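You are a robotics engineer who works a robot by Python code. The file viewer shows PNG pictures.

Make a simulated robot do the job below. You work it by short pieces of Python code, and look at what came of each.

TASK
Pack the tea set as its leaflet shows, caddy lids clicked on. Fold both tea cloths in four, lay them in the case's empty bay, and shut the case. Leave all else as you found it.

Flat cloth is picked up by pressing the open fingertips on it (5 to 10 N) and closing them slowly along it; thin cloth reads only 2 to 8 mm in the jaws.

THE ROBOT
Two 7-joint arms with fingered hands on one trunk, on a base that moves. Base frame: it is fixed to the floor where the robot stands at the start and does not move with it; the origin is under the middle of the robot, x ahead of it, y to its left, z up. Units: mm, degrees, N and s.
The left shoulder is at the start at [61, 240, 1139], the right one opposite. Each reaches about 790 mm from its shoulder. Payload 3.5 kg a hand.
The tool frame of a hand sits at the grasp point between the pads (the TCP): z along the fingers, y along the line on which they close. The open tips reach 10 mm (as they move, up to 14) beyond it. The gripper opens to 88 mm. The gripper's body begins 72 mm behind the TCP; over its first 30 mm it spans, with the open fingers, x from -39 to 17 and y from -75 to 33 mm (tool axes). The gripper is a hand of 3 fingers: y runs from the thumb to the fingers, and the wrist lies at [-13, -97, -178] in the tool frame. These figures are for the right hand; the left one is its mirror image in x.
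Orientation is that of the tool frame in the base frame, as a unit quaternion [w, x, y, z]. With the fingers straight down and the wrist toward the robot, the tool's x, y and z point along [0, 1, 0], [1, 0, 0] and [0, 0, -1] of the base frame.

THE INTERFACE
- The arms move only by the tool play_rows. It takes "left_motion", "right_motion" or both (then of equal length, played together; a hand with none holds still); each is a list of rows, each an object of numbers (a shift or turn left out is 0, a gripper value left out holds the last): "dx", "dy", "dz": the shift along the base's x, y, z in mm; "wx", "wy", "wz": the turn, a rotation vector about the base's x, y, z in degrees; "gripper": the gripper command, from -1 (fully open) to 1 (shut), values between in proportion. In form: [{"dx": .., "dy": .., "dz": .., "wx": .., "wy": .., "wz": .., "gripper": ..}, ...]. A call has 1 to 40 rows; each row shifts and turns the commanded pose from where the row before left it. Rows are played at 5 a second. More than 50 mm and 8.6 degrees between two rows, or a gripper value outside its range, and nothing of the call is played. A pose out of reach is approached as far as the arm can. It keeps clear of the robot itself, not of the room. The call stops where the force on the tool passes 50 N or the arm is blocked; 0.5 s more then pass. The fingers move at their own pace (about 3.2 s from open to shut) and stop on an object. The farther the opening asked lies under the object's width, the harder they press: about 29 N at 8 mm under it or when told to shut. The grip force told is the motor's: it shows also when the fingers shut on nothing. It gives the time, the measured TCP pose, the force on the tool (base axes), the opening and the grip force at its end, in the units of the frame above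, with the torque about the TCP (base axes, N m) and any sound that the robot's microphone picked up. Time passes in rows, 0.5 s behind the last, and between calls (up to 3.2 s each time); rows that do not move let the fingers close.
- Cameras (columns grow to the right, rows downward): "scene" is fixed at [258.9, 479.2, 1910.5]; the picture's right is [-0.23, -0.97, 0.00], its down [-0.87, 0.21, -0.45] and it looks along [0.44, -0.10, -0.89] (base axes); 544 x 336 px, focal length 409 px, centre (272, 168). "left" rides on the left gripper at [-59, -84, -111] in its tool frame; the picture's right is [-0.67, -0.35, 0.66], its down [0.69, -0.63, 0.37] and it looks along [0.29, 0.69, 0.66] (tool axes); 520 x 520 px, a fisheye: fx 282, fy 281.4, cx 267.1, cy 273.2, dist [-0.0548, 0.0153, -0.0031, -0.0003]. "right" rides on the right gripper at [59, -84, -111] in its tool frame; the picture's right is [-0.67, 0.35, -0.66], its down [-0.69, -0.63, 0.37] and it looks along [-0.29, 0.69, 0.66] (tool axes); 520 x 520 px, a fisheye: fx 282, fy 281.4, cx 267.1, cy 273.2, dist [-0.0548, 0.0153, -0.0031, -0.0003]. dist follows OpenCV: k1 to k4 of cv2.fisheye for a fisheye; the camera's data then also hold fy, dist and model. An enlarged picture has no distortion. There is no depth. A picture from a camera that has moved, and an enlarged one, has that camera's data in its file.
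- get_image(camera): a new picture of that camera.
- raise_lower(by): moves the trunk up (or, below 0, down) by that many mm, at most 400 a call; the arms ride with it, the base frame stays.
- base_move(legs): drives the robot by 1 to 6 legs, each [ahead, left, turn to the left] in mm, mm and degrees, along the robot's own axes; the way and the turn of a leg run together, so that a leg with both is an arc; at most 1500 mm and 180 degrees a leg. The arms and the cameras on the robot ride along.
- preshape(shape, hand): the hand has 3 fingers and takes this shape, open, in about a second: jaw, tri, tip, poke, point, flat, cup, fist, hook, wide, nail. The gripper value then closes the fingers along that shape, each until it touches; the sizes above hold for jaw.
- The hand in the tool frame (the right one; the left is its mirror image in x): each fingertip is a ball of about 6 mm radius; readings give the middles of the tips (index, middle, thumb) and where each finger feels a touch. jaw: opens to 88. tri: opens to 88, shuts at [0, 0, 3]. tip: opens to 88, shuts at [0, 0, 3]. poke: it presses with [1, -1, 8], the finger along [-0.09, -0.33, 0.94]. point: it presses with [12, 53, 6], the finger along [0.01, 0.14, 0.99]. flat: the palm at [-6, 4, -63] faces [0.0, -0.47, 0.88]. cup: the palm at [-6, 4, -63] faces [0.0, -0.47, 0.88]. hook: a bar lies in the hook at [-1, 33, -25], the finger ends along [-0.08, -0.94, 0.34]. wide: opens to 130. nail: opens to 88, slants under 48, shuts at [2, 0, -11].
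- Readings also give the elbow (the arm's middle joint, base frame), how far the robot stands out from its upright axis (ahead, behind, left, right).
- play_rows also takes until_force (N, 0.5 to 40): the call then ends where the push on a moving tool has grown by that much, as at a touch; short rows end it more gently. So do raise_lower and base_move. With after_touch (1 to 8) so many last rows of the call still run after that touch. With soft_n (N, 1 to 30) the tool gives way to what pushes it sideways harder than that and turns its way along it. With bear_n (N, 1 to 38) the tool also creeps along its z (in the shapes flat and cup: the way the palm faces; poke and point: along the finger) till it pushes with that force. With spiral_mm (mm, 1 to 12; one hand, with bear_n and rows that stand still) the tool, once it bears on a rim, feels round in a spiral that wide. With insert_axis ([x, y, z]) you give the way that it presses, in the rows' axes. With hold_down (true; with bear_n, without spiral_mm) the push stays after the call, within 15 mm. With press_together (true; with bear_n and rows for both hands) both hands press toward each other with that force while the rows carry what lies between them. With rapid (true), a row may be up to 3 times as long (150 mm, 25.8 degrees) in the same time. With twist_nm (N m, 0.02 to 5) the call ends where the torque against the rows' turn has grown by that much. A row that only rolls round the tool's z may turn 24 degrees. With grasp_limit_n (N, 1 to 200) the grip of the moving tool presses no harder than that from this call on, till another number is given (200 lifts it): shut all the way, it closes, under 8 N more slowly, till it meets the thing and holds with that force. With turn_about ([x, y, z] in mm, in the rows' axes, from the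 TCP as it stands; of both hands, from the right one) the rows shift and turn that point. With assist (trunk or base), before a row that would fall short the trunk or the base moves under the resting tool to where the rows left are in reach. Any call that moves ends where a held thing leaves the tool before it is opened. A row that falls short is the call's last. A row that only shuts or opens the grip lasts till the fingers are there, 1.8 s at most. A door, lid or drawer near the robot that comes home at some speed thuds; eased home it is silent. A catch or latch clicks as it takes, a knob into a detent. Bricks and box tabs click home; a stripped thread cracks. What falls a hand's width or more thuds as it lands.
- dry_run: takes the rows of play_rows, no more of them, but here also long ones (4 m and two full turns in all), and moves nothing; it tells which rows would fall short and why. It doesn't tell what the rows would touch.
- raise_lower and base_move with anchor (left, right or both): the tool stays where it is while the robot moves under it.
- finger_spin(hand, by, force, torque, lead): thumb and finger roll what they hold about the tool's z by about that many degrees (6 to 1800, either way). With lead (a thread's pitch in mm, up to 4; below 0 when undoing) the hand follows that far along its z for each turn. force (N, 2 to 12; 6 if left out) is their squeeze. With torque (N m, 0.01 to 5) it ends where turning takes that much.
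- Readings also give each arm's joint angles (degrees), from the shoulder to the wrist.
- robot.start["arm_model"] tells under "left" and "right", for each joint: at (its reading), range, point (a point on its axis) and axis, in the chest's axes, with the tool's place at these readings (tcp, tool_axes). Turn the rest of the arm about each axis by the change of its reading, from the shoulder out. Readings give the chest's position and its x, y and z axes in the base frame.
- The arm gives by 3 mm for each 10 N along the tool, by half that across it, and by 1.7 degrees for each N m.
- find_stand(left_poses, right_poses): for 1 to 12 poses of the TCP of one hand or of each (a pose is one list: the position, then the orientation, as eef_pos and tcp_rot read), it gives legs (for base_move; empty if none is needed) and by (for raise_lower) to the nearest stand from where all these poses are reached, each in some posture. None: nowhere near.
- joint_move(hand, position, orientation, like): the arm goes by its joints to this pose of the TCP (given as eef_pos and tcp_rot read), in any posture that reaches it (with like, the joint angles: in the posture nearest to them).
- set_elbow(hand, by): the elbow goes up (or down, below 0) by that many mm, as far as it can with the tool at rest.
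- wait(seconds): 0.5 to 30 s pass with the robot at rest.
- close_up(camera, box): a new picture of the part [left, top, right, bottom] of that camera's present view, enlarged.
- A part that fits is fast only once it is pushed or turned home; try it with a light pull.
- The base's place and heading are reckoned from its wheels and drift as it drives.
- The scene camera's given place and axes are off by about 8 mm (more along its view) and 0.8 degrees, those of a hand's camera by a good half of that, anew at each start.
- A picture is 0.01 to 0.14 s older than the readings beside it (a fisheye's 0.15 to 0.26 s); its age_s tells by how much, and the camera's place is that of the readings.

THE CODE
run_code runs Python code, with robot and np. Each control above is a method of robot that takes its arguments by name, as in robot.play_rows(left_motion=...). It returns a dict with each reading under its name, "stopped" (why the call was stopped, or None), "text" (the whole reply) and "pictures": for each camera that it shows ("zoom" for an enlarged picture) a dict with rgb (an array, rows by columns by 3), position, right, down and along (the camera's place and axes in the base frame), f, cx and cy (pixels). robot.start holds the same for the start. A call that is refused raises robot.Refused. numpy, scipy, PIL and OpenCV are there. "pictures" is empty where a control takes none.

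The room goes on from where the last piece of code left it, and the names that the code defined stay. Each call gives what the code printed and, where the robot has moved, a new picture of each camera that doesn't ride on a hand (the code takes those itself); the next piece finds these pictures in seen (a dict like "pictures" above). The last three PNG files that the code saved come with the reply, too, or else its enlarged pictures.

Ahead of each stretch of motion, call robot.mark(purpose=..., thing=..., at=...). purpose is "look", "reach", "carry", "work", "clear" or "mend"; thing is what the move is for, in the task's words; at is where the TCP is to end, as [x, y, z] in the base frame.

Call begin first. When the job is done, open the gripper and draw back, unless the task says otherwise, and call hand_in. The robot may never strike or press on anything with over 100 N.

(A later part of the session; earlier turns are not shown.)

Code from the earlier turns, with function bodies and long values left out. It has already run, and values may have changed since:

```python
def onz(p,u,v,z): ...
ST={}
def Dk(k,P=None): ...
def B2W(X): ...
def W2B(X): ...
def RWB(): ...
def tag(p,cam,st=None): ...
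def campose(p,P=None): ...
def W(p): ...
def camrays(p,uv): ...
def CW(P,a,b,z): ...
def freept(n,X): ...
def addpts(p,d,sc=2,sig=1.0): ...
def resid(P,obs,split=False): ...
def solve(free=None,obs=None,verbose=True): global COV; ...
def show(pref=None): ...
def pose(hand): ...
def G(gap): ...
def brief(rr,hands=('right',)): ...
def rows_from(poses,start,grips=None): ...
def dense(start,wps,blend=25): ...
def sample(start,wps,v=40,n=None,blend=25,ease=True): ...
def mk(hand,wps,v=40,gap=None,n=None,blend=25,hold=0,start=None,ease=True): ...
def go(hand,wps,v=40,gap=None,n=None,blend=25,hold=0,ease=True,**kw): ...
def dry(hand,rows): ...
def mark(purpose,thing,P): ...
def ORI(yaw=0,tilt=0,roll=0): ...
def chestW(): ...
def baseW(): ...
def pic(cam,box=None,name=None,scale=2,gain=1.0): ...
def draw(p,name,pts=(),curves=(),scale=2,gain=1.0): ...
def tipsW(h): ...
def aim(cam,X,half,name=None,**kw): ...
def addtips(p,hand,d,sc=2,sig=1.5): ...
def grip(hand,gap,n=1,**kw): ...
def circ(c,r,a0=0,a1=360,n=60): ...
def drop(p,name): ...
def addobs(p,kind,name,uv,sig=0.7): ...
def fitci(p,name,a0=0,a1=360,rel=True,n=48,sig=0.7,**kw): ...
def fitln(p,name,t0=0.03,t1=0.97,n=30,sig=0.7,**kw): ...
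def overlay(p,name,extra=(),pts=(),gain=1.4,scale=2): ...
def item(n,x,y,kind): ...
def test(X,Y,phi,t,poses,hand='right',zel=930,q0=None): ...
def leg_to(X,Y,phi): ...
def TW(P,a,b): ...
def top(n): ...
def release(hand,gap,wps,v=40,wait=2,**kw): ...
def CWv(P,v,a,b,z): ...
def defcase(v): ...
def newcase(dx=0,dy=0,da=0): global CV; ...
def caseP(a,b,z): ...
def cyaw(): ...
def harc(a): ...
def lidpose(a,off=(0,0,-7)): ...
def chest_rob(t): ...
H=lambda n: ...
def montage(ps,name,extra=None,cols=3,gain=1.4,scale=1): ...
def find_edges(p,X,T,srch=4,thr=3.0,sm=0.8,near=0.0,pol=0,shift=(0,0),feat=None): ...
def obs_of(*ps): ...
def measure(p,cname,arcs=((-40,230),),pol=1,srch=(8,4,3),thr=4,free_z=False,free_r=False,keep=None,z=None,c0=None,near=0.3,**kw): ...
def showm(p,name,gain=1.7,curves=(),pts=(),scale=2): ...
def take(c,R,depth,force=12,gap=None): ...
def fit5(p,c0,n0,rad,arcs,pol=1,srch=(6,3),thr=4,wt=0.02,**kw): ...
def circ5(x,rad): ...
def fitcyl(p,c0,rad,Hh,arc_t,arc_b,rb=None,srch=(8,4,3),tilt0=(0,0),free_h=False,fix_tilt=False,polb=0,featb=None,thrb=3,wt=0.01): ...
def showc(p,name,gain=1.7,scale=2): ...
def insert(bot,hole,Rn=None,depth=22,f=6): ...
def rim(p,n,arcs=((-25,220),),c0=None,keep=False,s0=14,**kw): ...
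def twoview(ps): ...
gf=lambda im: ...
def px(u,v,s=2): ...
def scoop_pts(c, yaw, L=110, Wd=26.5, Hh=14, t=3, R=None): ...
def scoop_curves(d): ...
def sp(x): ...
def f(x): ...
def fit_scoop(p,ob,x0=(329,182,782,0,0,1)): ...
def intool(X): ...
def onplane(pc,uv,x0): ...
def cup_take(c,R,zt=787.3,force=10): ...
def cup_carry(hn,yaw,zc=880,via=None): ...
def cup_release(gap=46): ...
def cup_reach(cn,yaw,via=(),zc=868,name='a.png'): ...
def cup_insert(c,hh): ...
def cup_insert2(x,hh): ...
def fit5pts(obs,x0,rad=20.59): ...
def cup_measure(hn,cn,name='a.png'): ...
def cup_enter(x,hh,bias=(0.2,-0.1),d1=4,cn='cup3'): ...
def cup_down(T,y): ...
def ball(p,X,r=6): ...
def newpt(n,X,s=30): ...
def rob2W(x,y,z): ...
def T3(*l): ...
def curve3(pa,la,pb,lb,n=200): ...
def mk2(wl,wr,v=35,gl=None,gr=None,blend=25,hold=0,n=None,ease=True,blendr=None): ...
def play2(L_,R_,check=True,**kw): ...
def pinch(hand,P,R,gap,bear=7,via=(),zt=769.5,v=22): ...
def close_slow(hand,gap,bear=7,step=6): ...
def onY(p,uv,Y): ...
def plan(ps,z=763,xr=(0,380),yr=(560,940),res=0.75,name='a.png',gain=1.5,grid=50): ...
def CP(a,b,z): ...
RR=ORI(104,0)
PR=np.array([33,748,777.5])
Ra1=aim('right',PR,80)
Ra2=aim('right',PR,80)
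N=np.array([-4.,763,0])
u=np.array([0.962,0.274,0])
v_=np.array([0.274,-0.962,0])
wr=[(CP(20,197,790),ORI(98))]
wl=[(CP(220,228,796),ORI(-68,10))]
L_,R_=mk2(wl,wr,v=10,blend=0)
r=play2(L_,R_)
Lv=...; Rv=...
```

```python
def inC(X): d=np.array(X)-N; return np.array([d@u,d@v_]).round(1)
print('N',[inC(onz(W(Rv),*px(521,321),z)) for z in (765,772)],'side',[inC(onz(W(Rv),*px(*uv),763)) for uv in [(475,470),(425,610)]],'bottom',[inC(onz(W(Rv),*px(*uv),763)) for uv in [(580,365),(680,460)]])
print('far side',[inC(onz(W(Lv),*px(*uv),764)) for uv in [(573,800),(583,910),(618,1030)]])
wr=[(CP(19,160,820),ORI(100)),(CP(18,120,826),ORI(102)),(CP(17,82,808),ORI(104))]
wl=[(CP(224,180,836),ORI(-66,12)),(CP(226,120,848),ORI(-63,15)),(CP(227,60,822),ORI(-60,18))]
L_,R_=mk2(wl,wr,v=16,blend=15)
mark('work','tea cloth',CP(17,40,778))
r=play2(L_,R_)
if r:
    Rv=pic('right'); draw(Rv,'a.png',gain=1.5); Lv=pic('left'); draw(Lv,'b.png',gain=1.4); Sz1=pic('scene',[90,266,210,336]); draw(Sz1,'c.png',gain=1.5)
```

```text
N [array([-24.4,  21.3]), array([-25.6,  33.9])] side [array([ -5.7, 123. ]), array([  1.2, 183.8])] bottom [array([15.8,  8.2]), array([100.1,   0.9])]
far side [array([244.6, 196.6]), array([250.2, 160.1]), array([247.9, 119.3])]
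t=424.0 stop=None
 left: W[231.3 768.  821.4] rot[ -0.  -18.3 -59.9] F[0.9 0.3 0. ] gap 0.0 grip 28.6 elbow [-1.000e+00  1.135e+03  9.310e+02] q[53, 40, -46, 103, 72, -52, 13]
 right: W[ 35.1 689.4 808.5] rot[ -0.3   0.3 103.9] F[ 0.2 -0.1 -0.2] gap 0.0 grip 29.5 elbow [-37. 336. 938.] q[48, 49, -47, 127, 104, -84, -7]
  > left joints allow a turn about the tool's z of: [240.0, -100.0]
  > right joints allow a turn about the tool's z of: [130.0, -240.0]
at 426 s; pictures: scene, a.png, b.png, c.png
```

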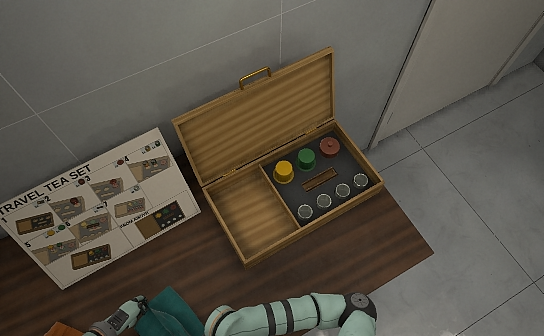

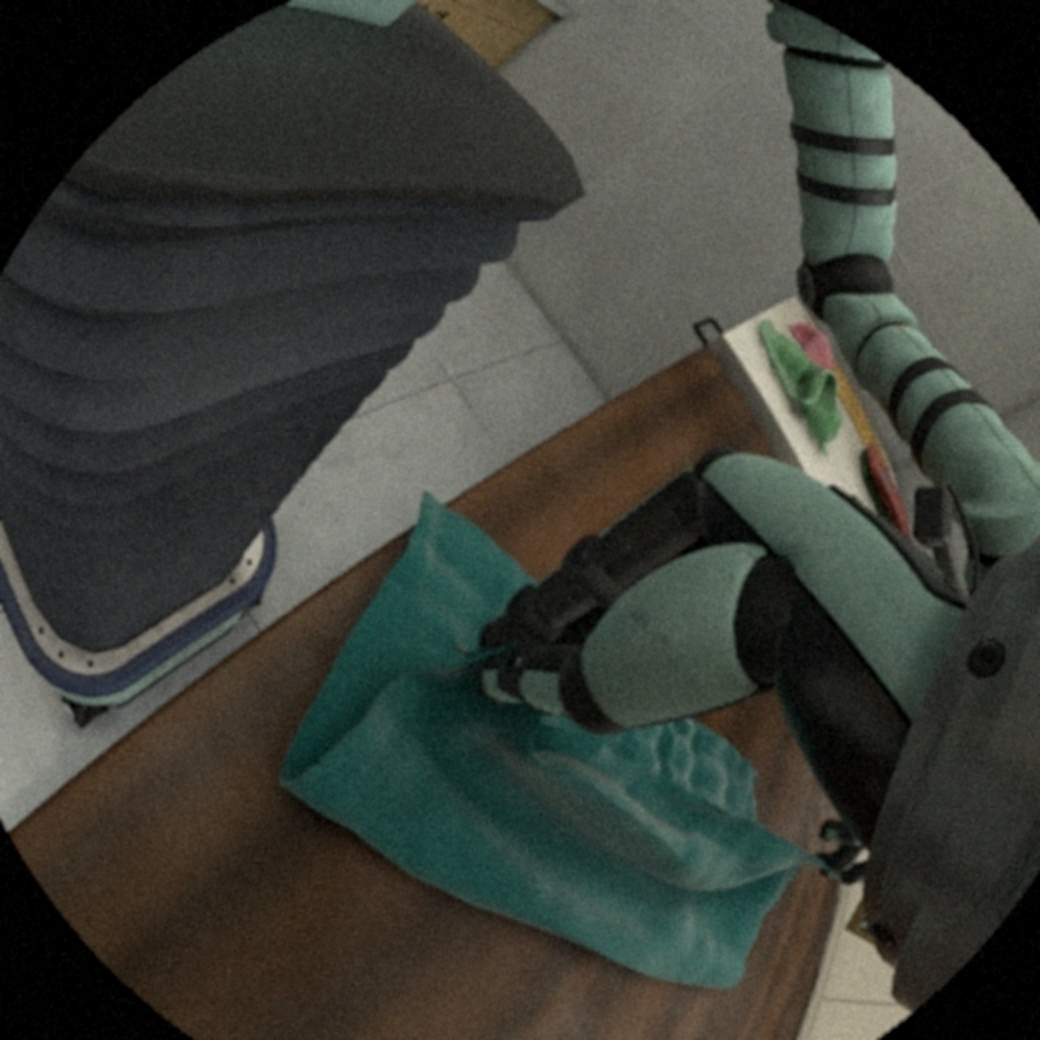

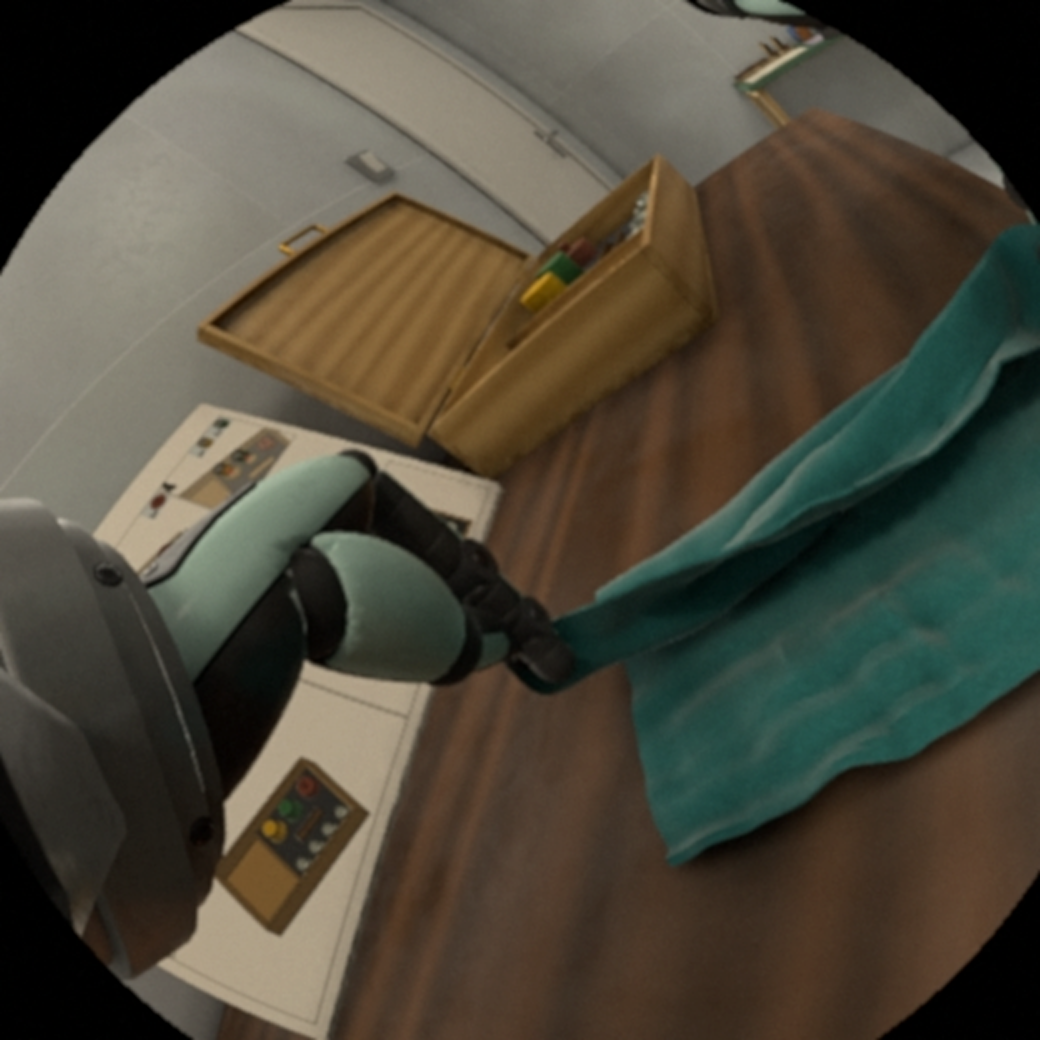

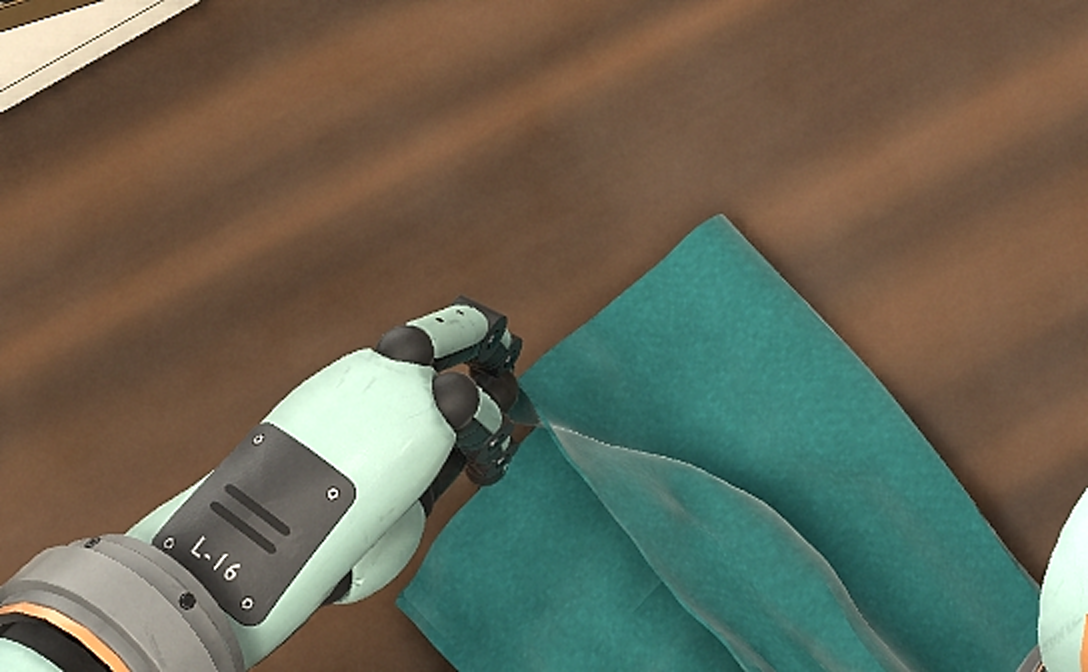

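```python
F_,e=T3((Lv,(675,868)),(Sz1,(396,602))); ff,e2=T3((Sz1,(722,213)),(Rv,(738,985)))
N_=onz(W(Rv),*px(426,490),769); nf=onz(W(Rv),*px(281,781),765)
print('F',F_,e,'ff',ff,e2,'N',N_.round(1),'nf',nf.round(1))
print('lower near',np.linalg.norm((N_-nf)[:2]).round(1),'lower far',np.linalg.norm((F_-ff)[:2]).round(1),'bottom edge',np.linalg.norm((F_-N_)[:2]).round(1),'fold',np.linalg.norm((ff-nf)[:2]).round(1))
N=np.r_[N_[:2],0]; u=np.r_[(F_-N_)[:2],0]; u/=np.linalg.norm(u); v_=np.array([u[1],-u[0],0])
print(u, 'nf',inC(nf),'ff',inC(ff),'F',inC(F_),'R',inC(pose('right')[0]),'L',inC(pose('left')[0]))
Rz1=aim('right',[15,700,780],110); draw(Rz1,'b.png',gain=1.7)
Rz2=aim('right',pose('left')[0]+[0,-15,-15],45); draw(Rz2,'c.png',gain=1.7)
```

```text
F [213.2 821.5 768.1] [0.7, 0.7] ff [266.6 699.7 772.2] [1.4, 1.4] N [-20.1 734.1 769. ] nf [ 26.2 629.7 765. ]
lower near 114.2 lower far 133.0 bottom edge 249.1 fold 250.4
[0.93646201 0.35076902 0.        ] nf [  6.7 114. ] ff [256.4 132.8] F [249.1  -0. ] R [36.  61.2] L [247.3  56.5]
at 430 s; pictures: b.png, c.png
```

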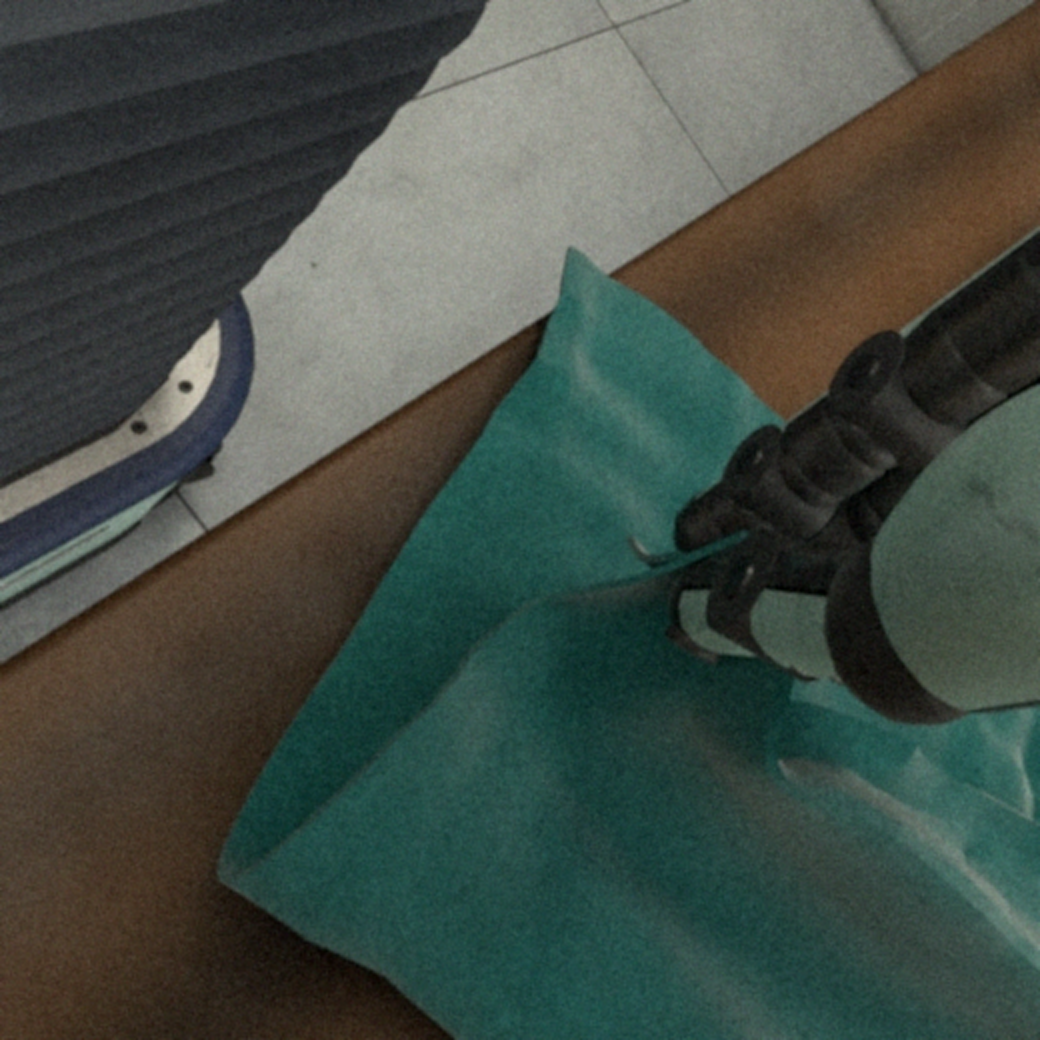

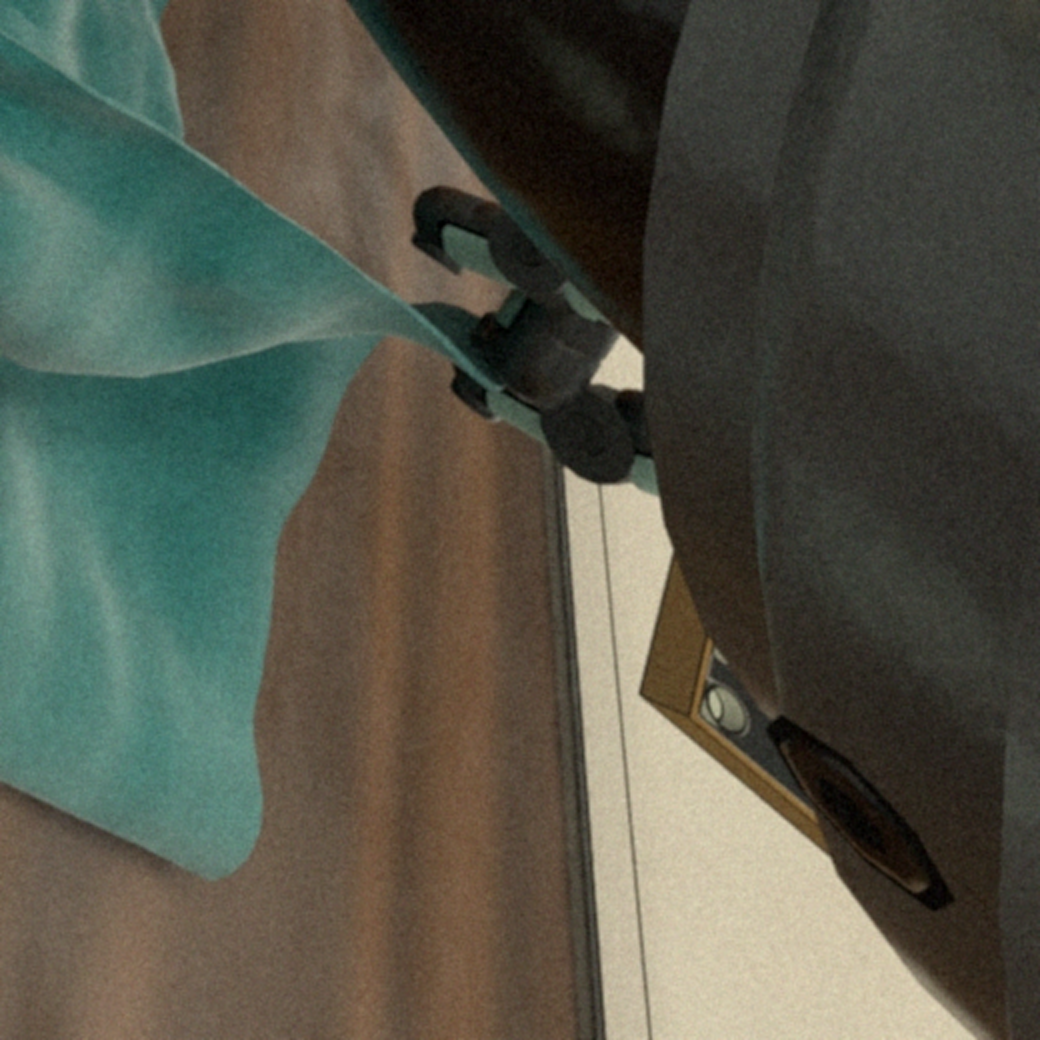

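```python
wl=[(CP(242,22,800),ORI(-58,20)),(CP(240,8,785),ORI(-56,22)),(CP(240,6,776),ORI(-56,22))]
wr=[(CP(24,42,798),ORI(108)),(CP(19,34,786),ORI(110)),(CP(19,38,775),ORI(110))]
L_,R_=mk2(wl,wr,n=9,blend=6)
r=play2(L_,R_,until_force=8)
if r:
    Rv=pic('right'); draw(Rv,'a.png',gain=1.5); Sz1=pic('scene',[90,266,210,336]); draw(Sz1,'c.png',gain=1.5)
    Lz1=aim('left',pose('left')[0]+[0,-10,-5],100); draw(Lz1,'b.png',gain=1.5)
```

```text
t=437.1 stop=None
 left: W[206.5 812.9 776.8] rot[  0.  -22.  -56.1] F[1.7 1.7 0.7] gap 0.0 grip 28.9 elbow [ -58. 1169.  901.] q[39, 44, -42, 108, 64, -42, 8]
 right: W[ 10.7 705.2 776.3] rot[ 1.000e-01 -4.000e-01  1.102e+02] F[-0.   0.4  3.6] gap 0.0 grip 29.2 elbow [-44. 350. 916.] q[45, 44, -52, 125, 101, -84, -13]
  > left joints allow a turn about the tool's z of: [250.0, -80.0]
  > right joints allow a turn about the tool's z of: [140.0, -240.0]
at 437 s; pictures: scene, a.png, c.png, b.png
```

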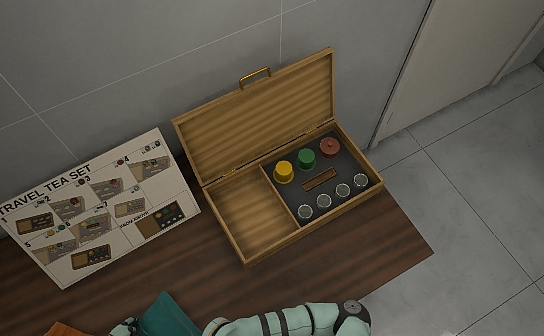

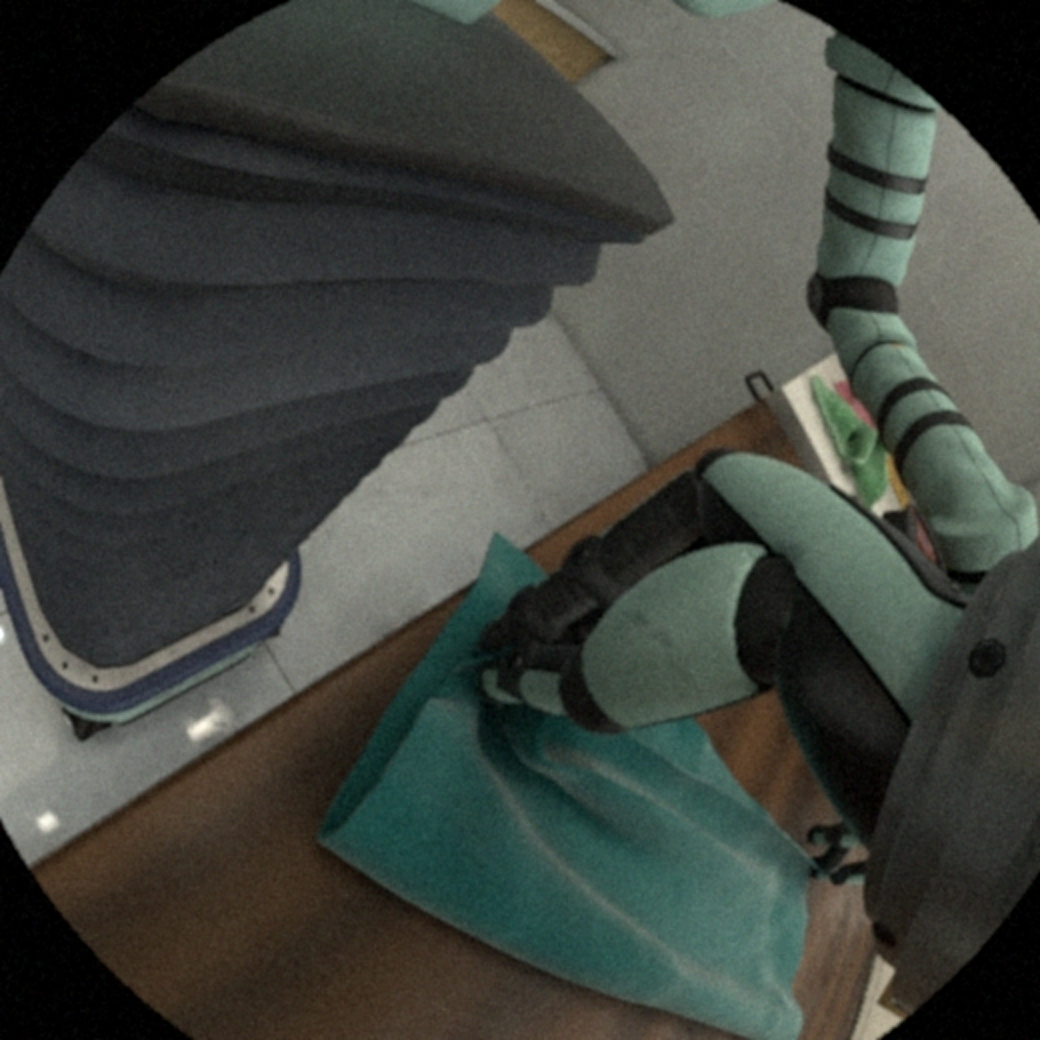

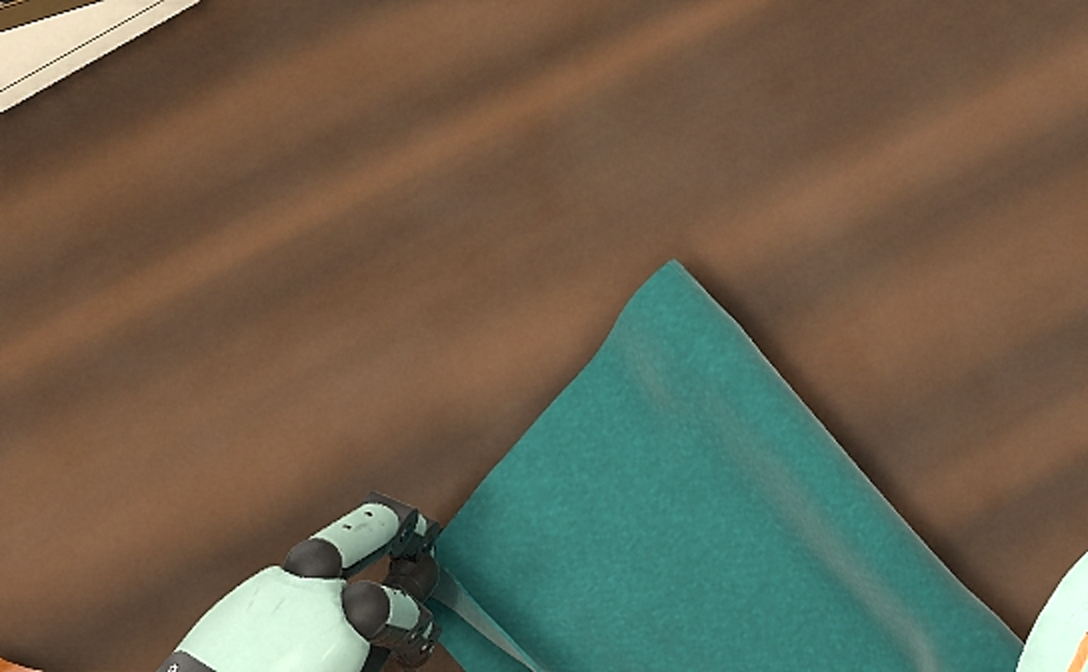

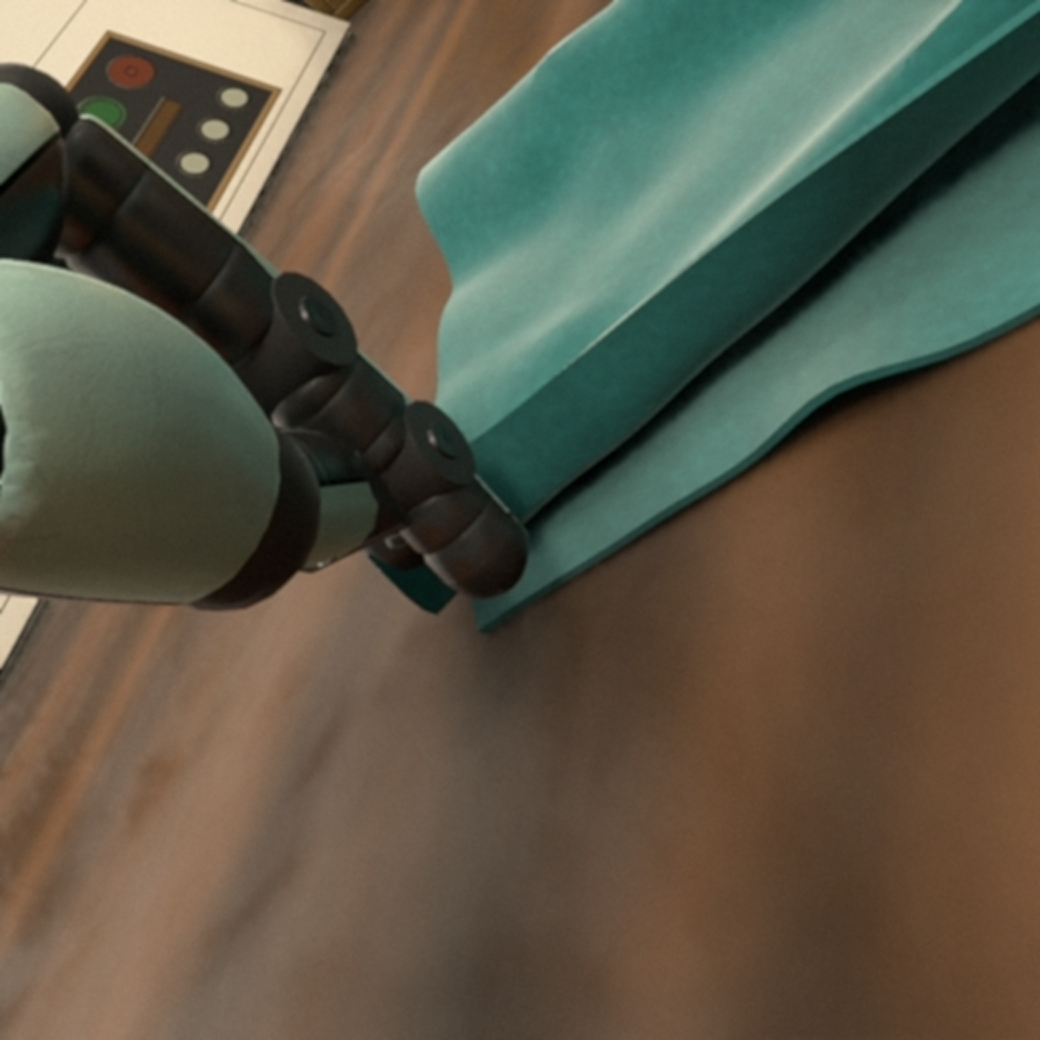

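```python
ff=onz(W(Sz1),*px(673,260),768); nf=onz(W(Rv),*px(320,838),765); print('ff',inC(ff),'nf',inC(nf),'N',inC(onz(W(Rv),*px(496,533),769)),'F',inC(onz(W(Lz1),*px(483,632),763)))
pl,Rl=pose('left'); pr,Rr=pose('right')
mark('clear','tea cloth',pr+[10,25,90])
n=8
psr=[(pr-v_*17*(i+1)/n+[0,0,-1.0*(i+1)/n],Rr) for i in range(n)]; psl=[(pl+(u*4-v_*3+[0,0,5])*(i+1)/n,Rl) for i in range(n)]
R_=rows_from(psr,(pr,Rr),[G(36*(i+1)/n+2) for i in range(n)]); L_=rows_from(psl,(pl,Rl),[G(22)]+[None]*(n-1))
r=play2(L_,R_)
Rz1=aim('right',pr+[0,0,-5],110); draw(Rz1,'a.png',gain=1.7)
Lz1=aim('left',pose('left')[0]+[0,-10,-5],100); draw(Lz1,'b.png',gain=1.5)
```

```text
ff [258.9 115.4] nf [  3.1 104.7] N [-1.5  1.5] F [247.2  -0.8]
t=439.9 stop=None
 left: W[209.3 817.5 781.5] rot[  0.  -22.  -56.1] F[1.  1.4 1.7] gap 23.2 grip 0.0 elbow [ -57. 1173.  906.] q[40, 45, -42, 108, 65, -42, 7]
 right: W[  4.9 721.  773.5] rot[  0.2  -0.4 110.2] F[-0.3 -1.3 -0.9] gap 37.8 grip 0.0 elbow [-40. 364. 906.] q[46, 41, -53, 125, 98, -85, -10]
  > left joints allow a turn about the tool's z of: [250.0, -90.0]
  > right joints allow a turn about the tool's z of: [130.0, -240.0]
at 440 s; pictures: scene, a.png, b.png
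```

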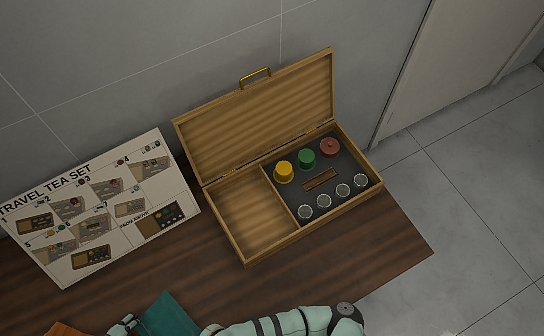

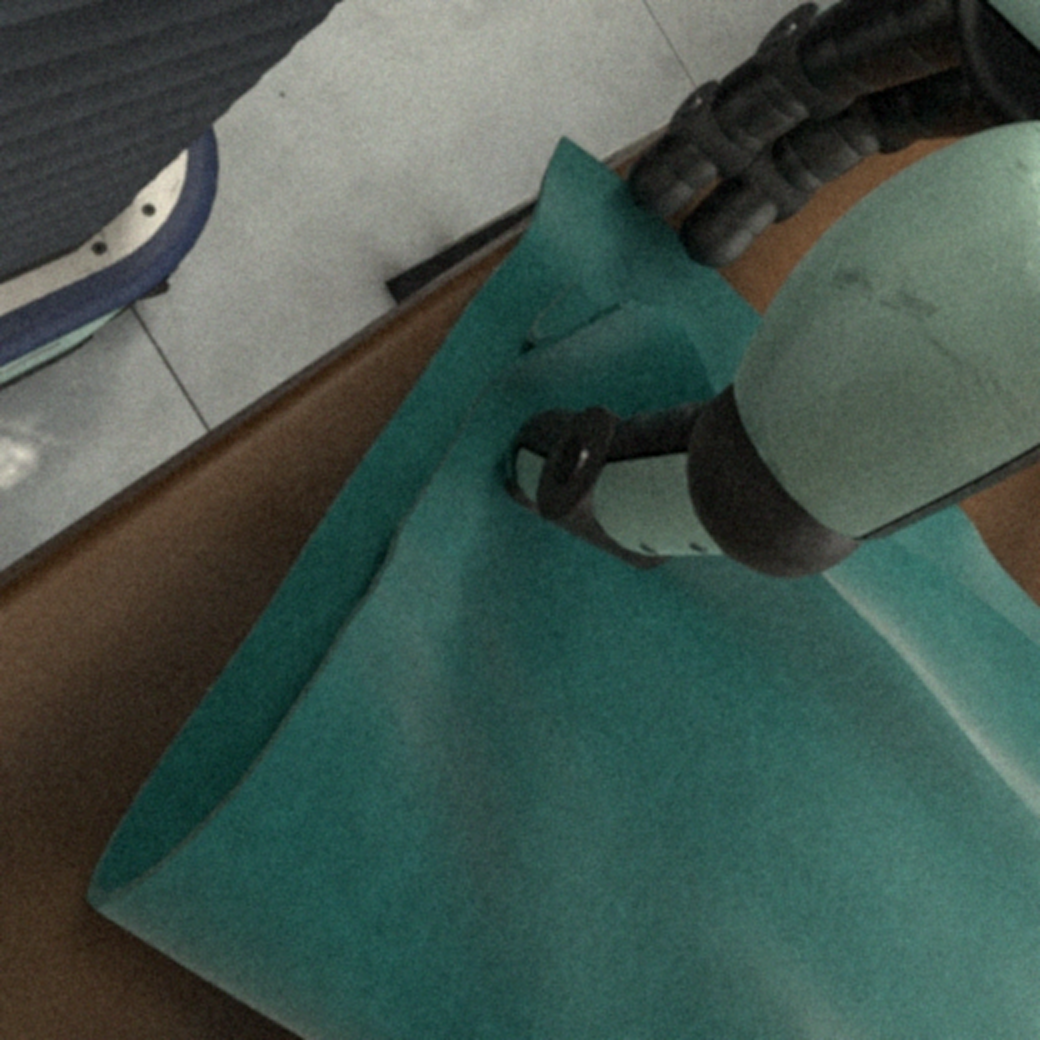

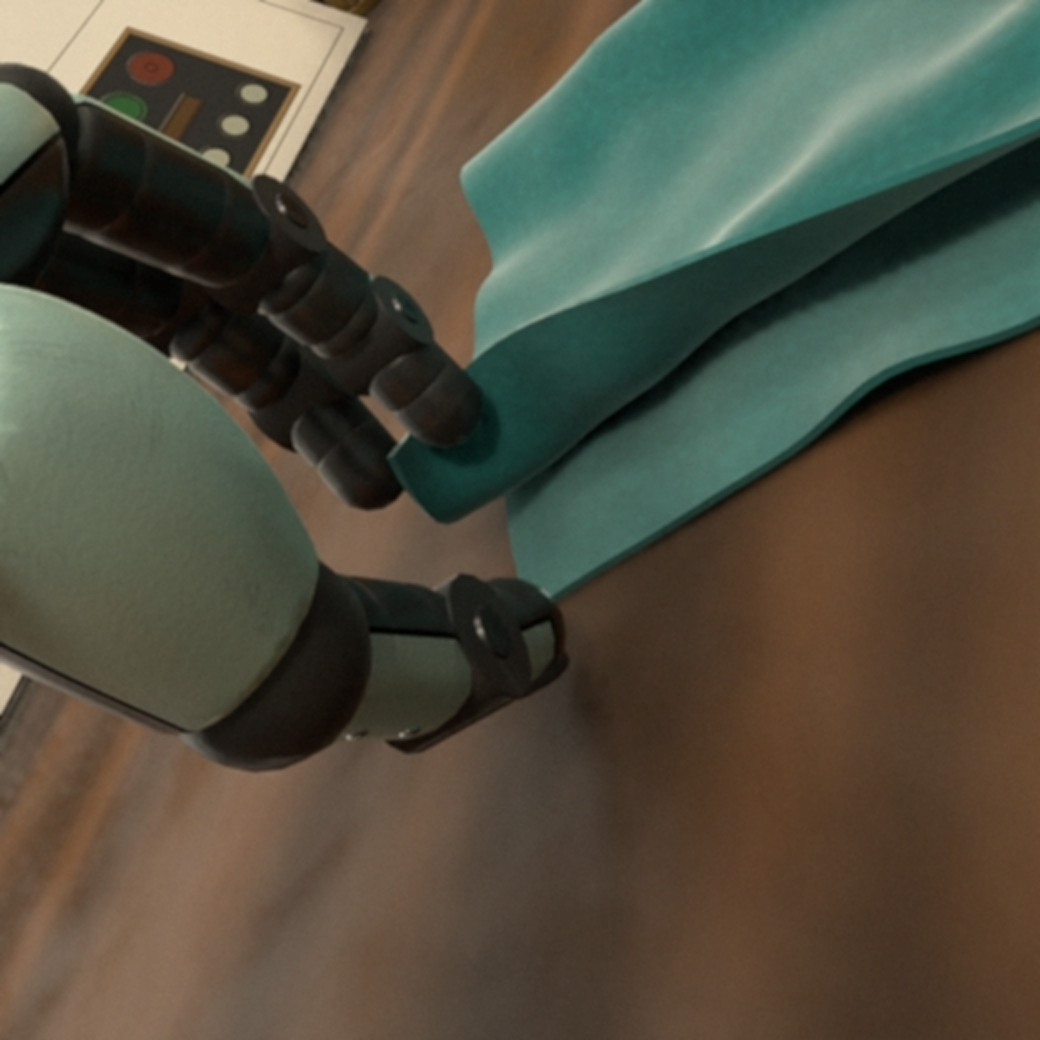

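```python
pl,Rl=pose('left'); pr,Rr=pose('right')
wl=[(pl-8*v_+4*u+[0,0,8],Rl),(pl-14*v_+6*u+[0,0,40],Rl),(np.array([200,850,870.]),ORI(-45,8))]
wr=[(pr-3*v_+[0,0,15],Rr),(pr-3*v_+[0,0,45],Rr),(np.array([70,680,880.]),ORI(80))]
L_,R_=mk2(wl,wr,v=18,blend=10,hold=1)
r=play2(L_,R_)
Lz1=aim('left',[150,750,765],120); draw(Lz1,'a.png',gain=1.5)
Rz1=aim('right',[70,710,765],120); draw(Rz1,'b.png',gain=1.6)
Rv=pic('right'); Lv=pic('left'); plan([Rv,Lv],name='c.png',xr=(-60,320),yr=(540,920),z=767)
```

```text
t=442.9 stop=None
 left: W[199.9 849.  869.9] rot[  0.   -8.3 -44.9] F[ 1.2  0.4 -3. ] gap 23.2 grip 0.1 elbow [ -15. 1191.  975.] q[53, 54, -41, 121, 73, -73, 45]
 right: W[ 70.3 678.6 880.5] rot[-0.3  0.4 79.9] F[-0.9  1.3 -0.9] gap 37.8 grip 0.0 elbow [-21. 317. 986.] q[55, 55, -42, 133, 100, -83, 22]
  > left joints allow a turn about the tool's z of: [270.0, -70.0]
  > right joints allow a turn about the tool's z of: [40.0, -260.0]
at 443 s; pictures: scene, a.png, b.png, c.png
```

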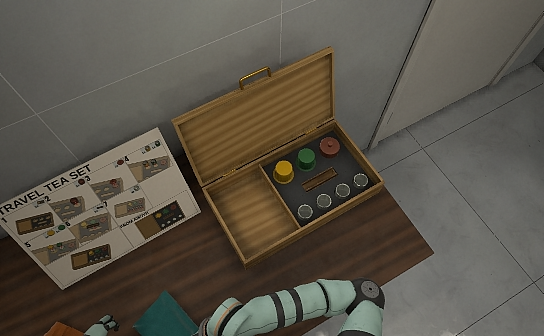

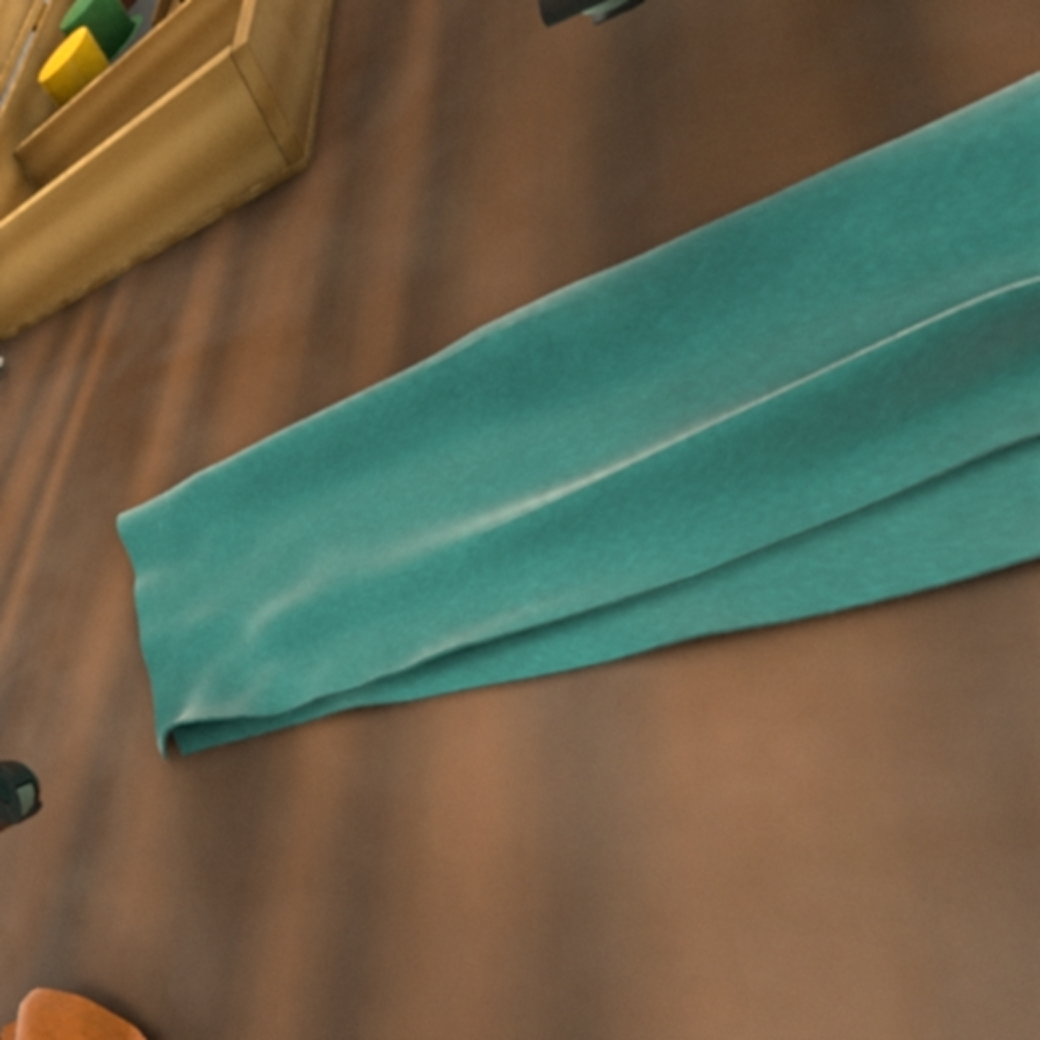

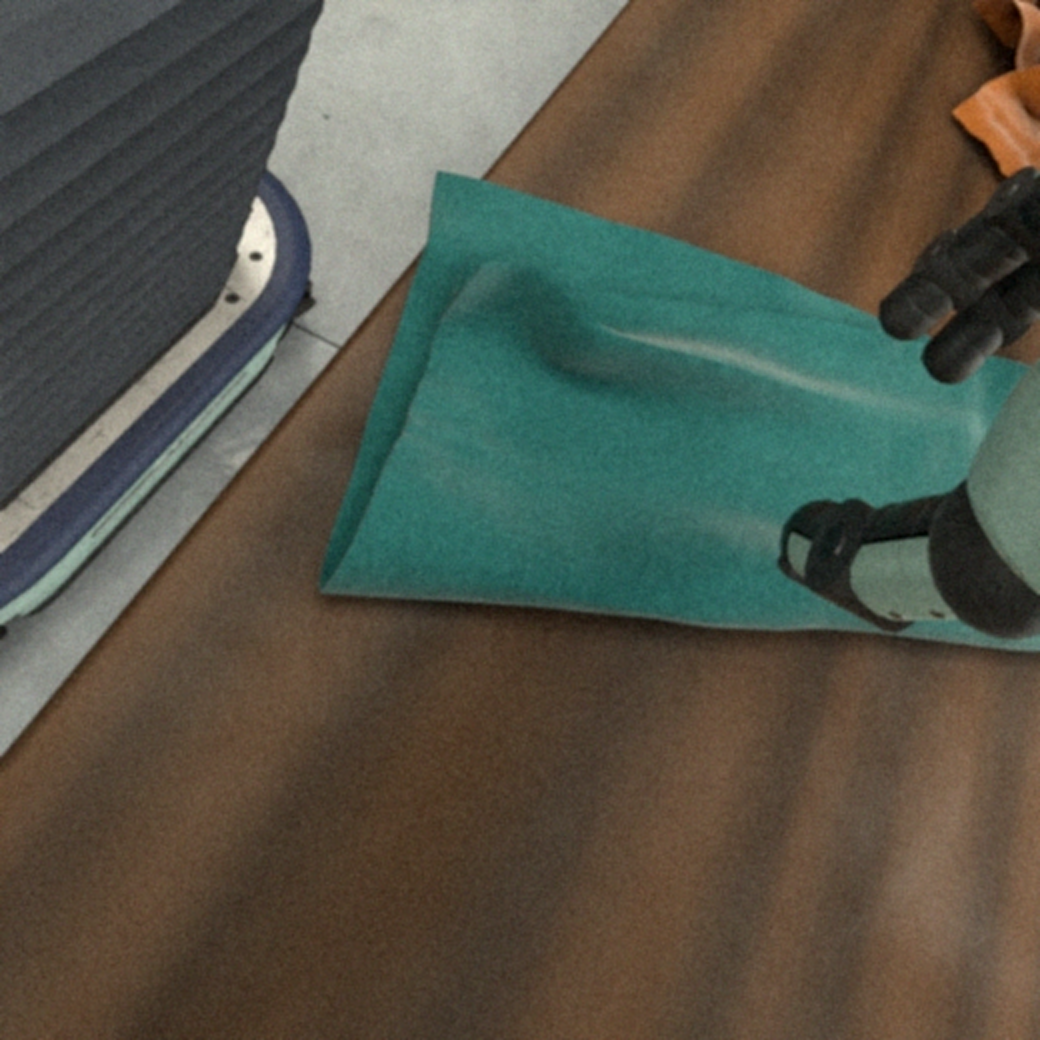

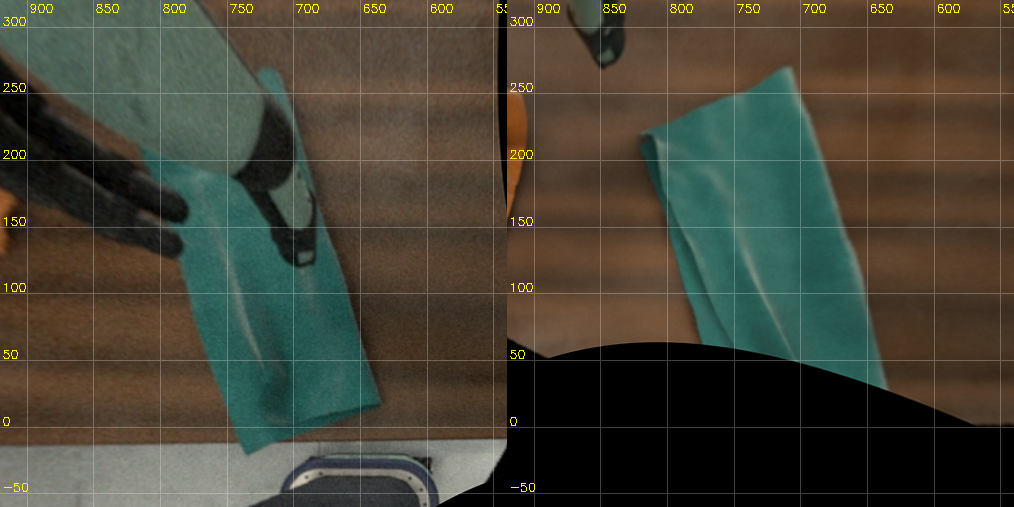

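```python
print(baseW(), pose('left'), pose('right'))
```

```text
[-3.01987949e+02  7.59762234e+02 -7.03922733e-01] (array([199.85920867, 848.96330338, 869.9       ]), array([[ 7.05803240e-01,  7.01027937e-01,  1.01988326e-01],
       [ 7.08407879e-01, -6.98501525e-01, -1.01261521e-01],
       [ 2.51845870e-04,  1.43720043e-01, -9.89618354e-01]])) (array([ 70.29166727, 678.64227644, 880.5       ]), array([[-0.98462916,  0.17459501,  0.00469066],
       [ 0.17455993,  0.98462118, -0.00706779],
       [-0.00585252, -0.00614035, -0.99996402]]))
at 443 s; pictures: none, as the robot has not moved
```

```python
pl=pic('left'); pr=pic('right'); ps=pic('scene')
draw(pl,'a.png'); draw(pr,'b.png'); draw(ps,'c.png')
```

```text
at 443 s; pictures: a.png, b.png, c.png
```

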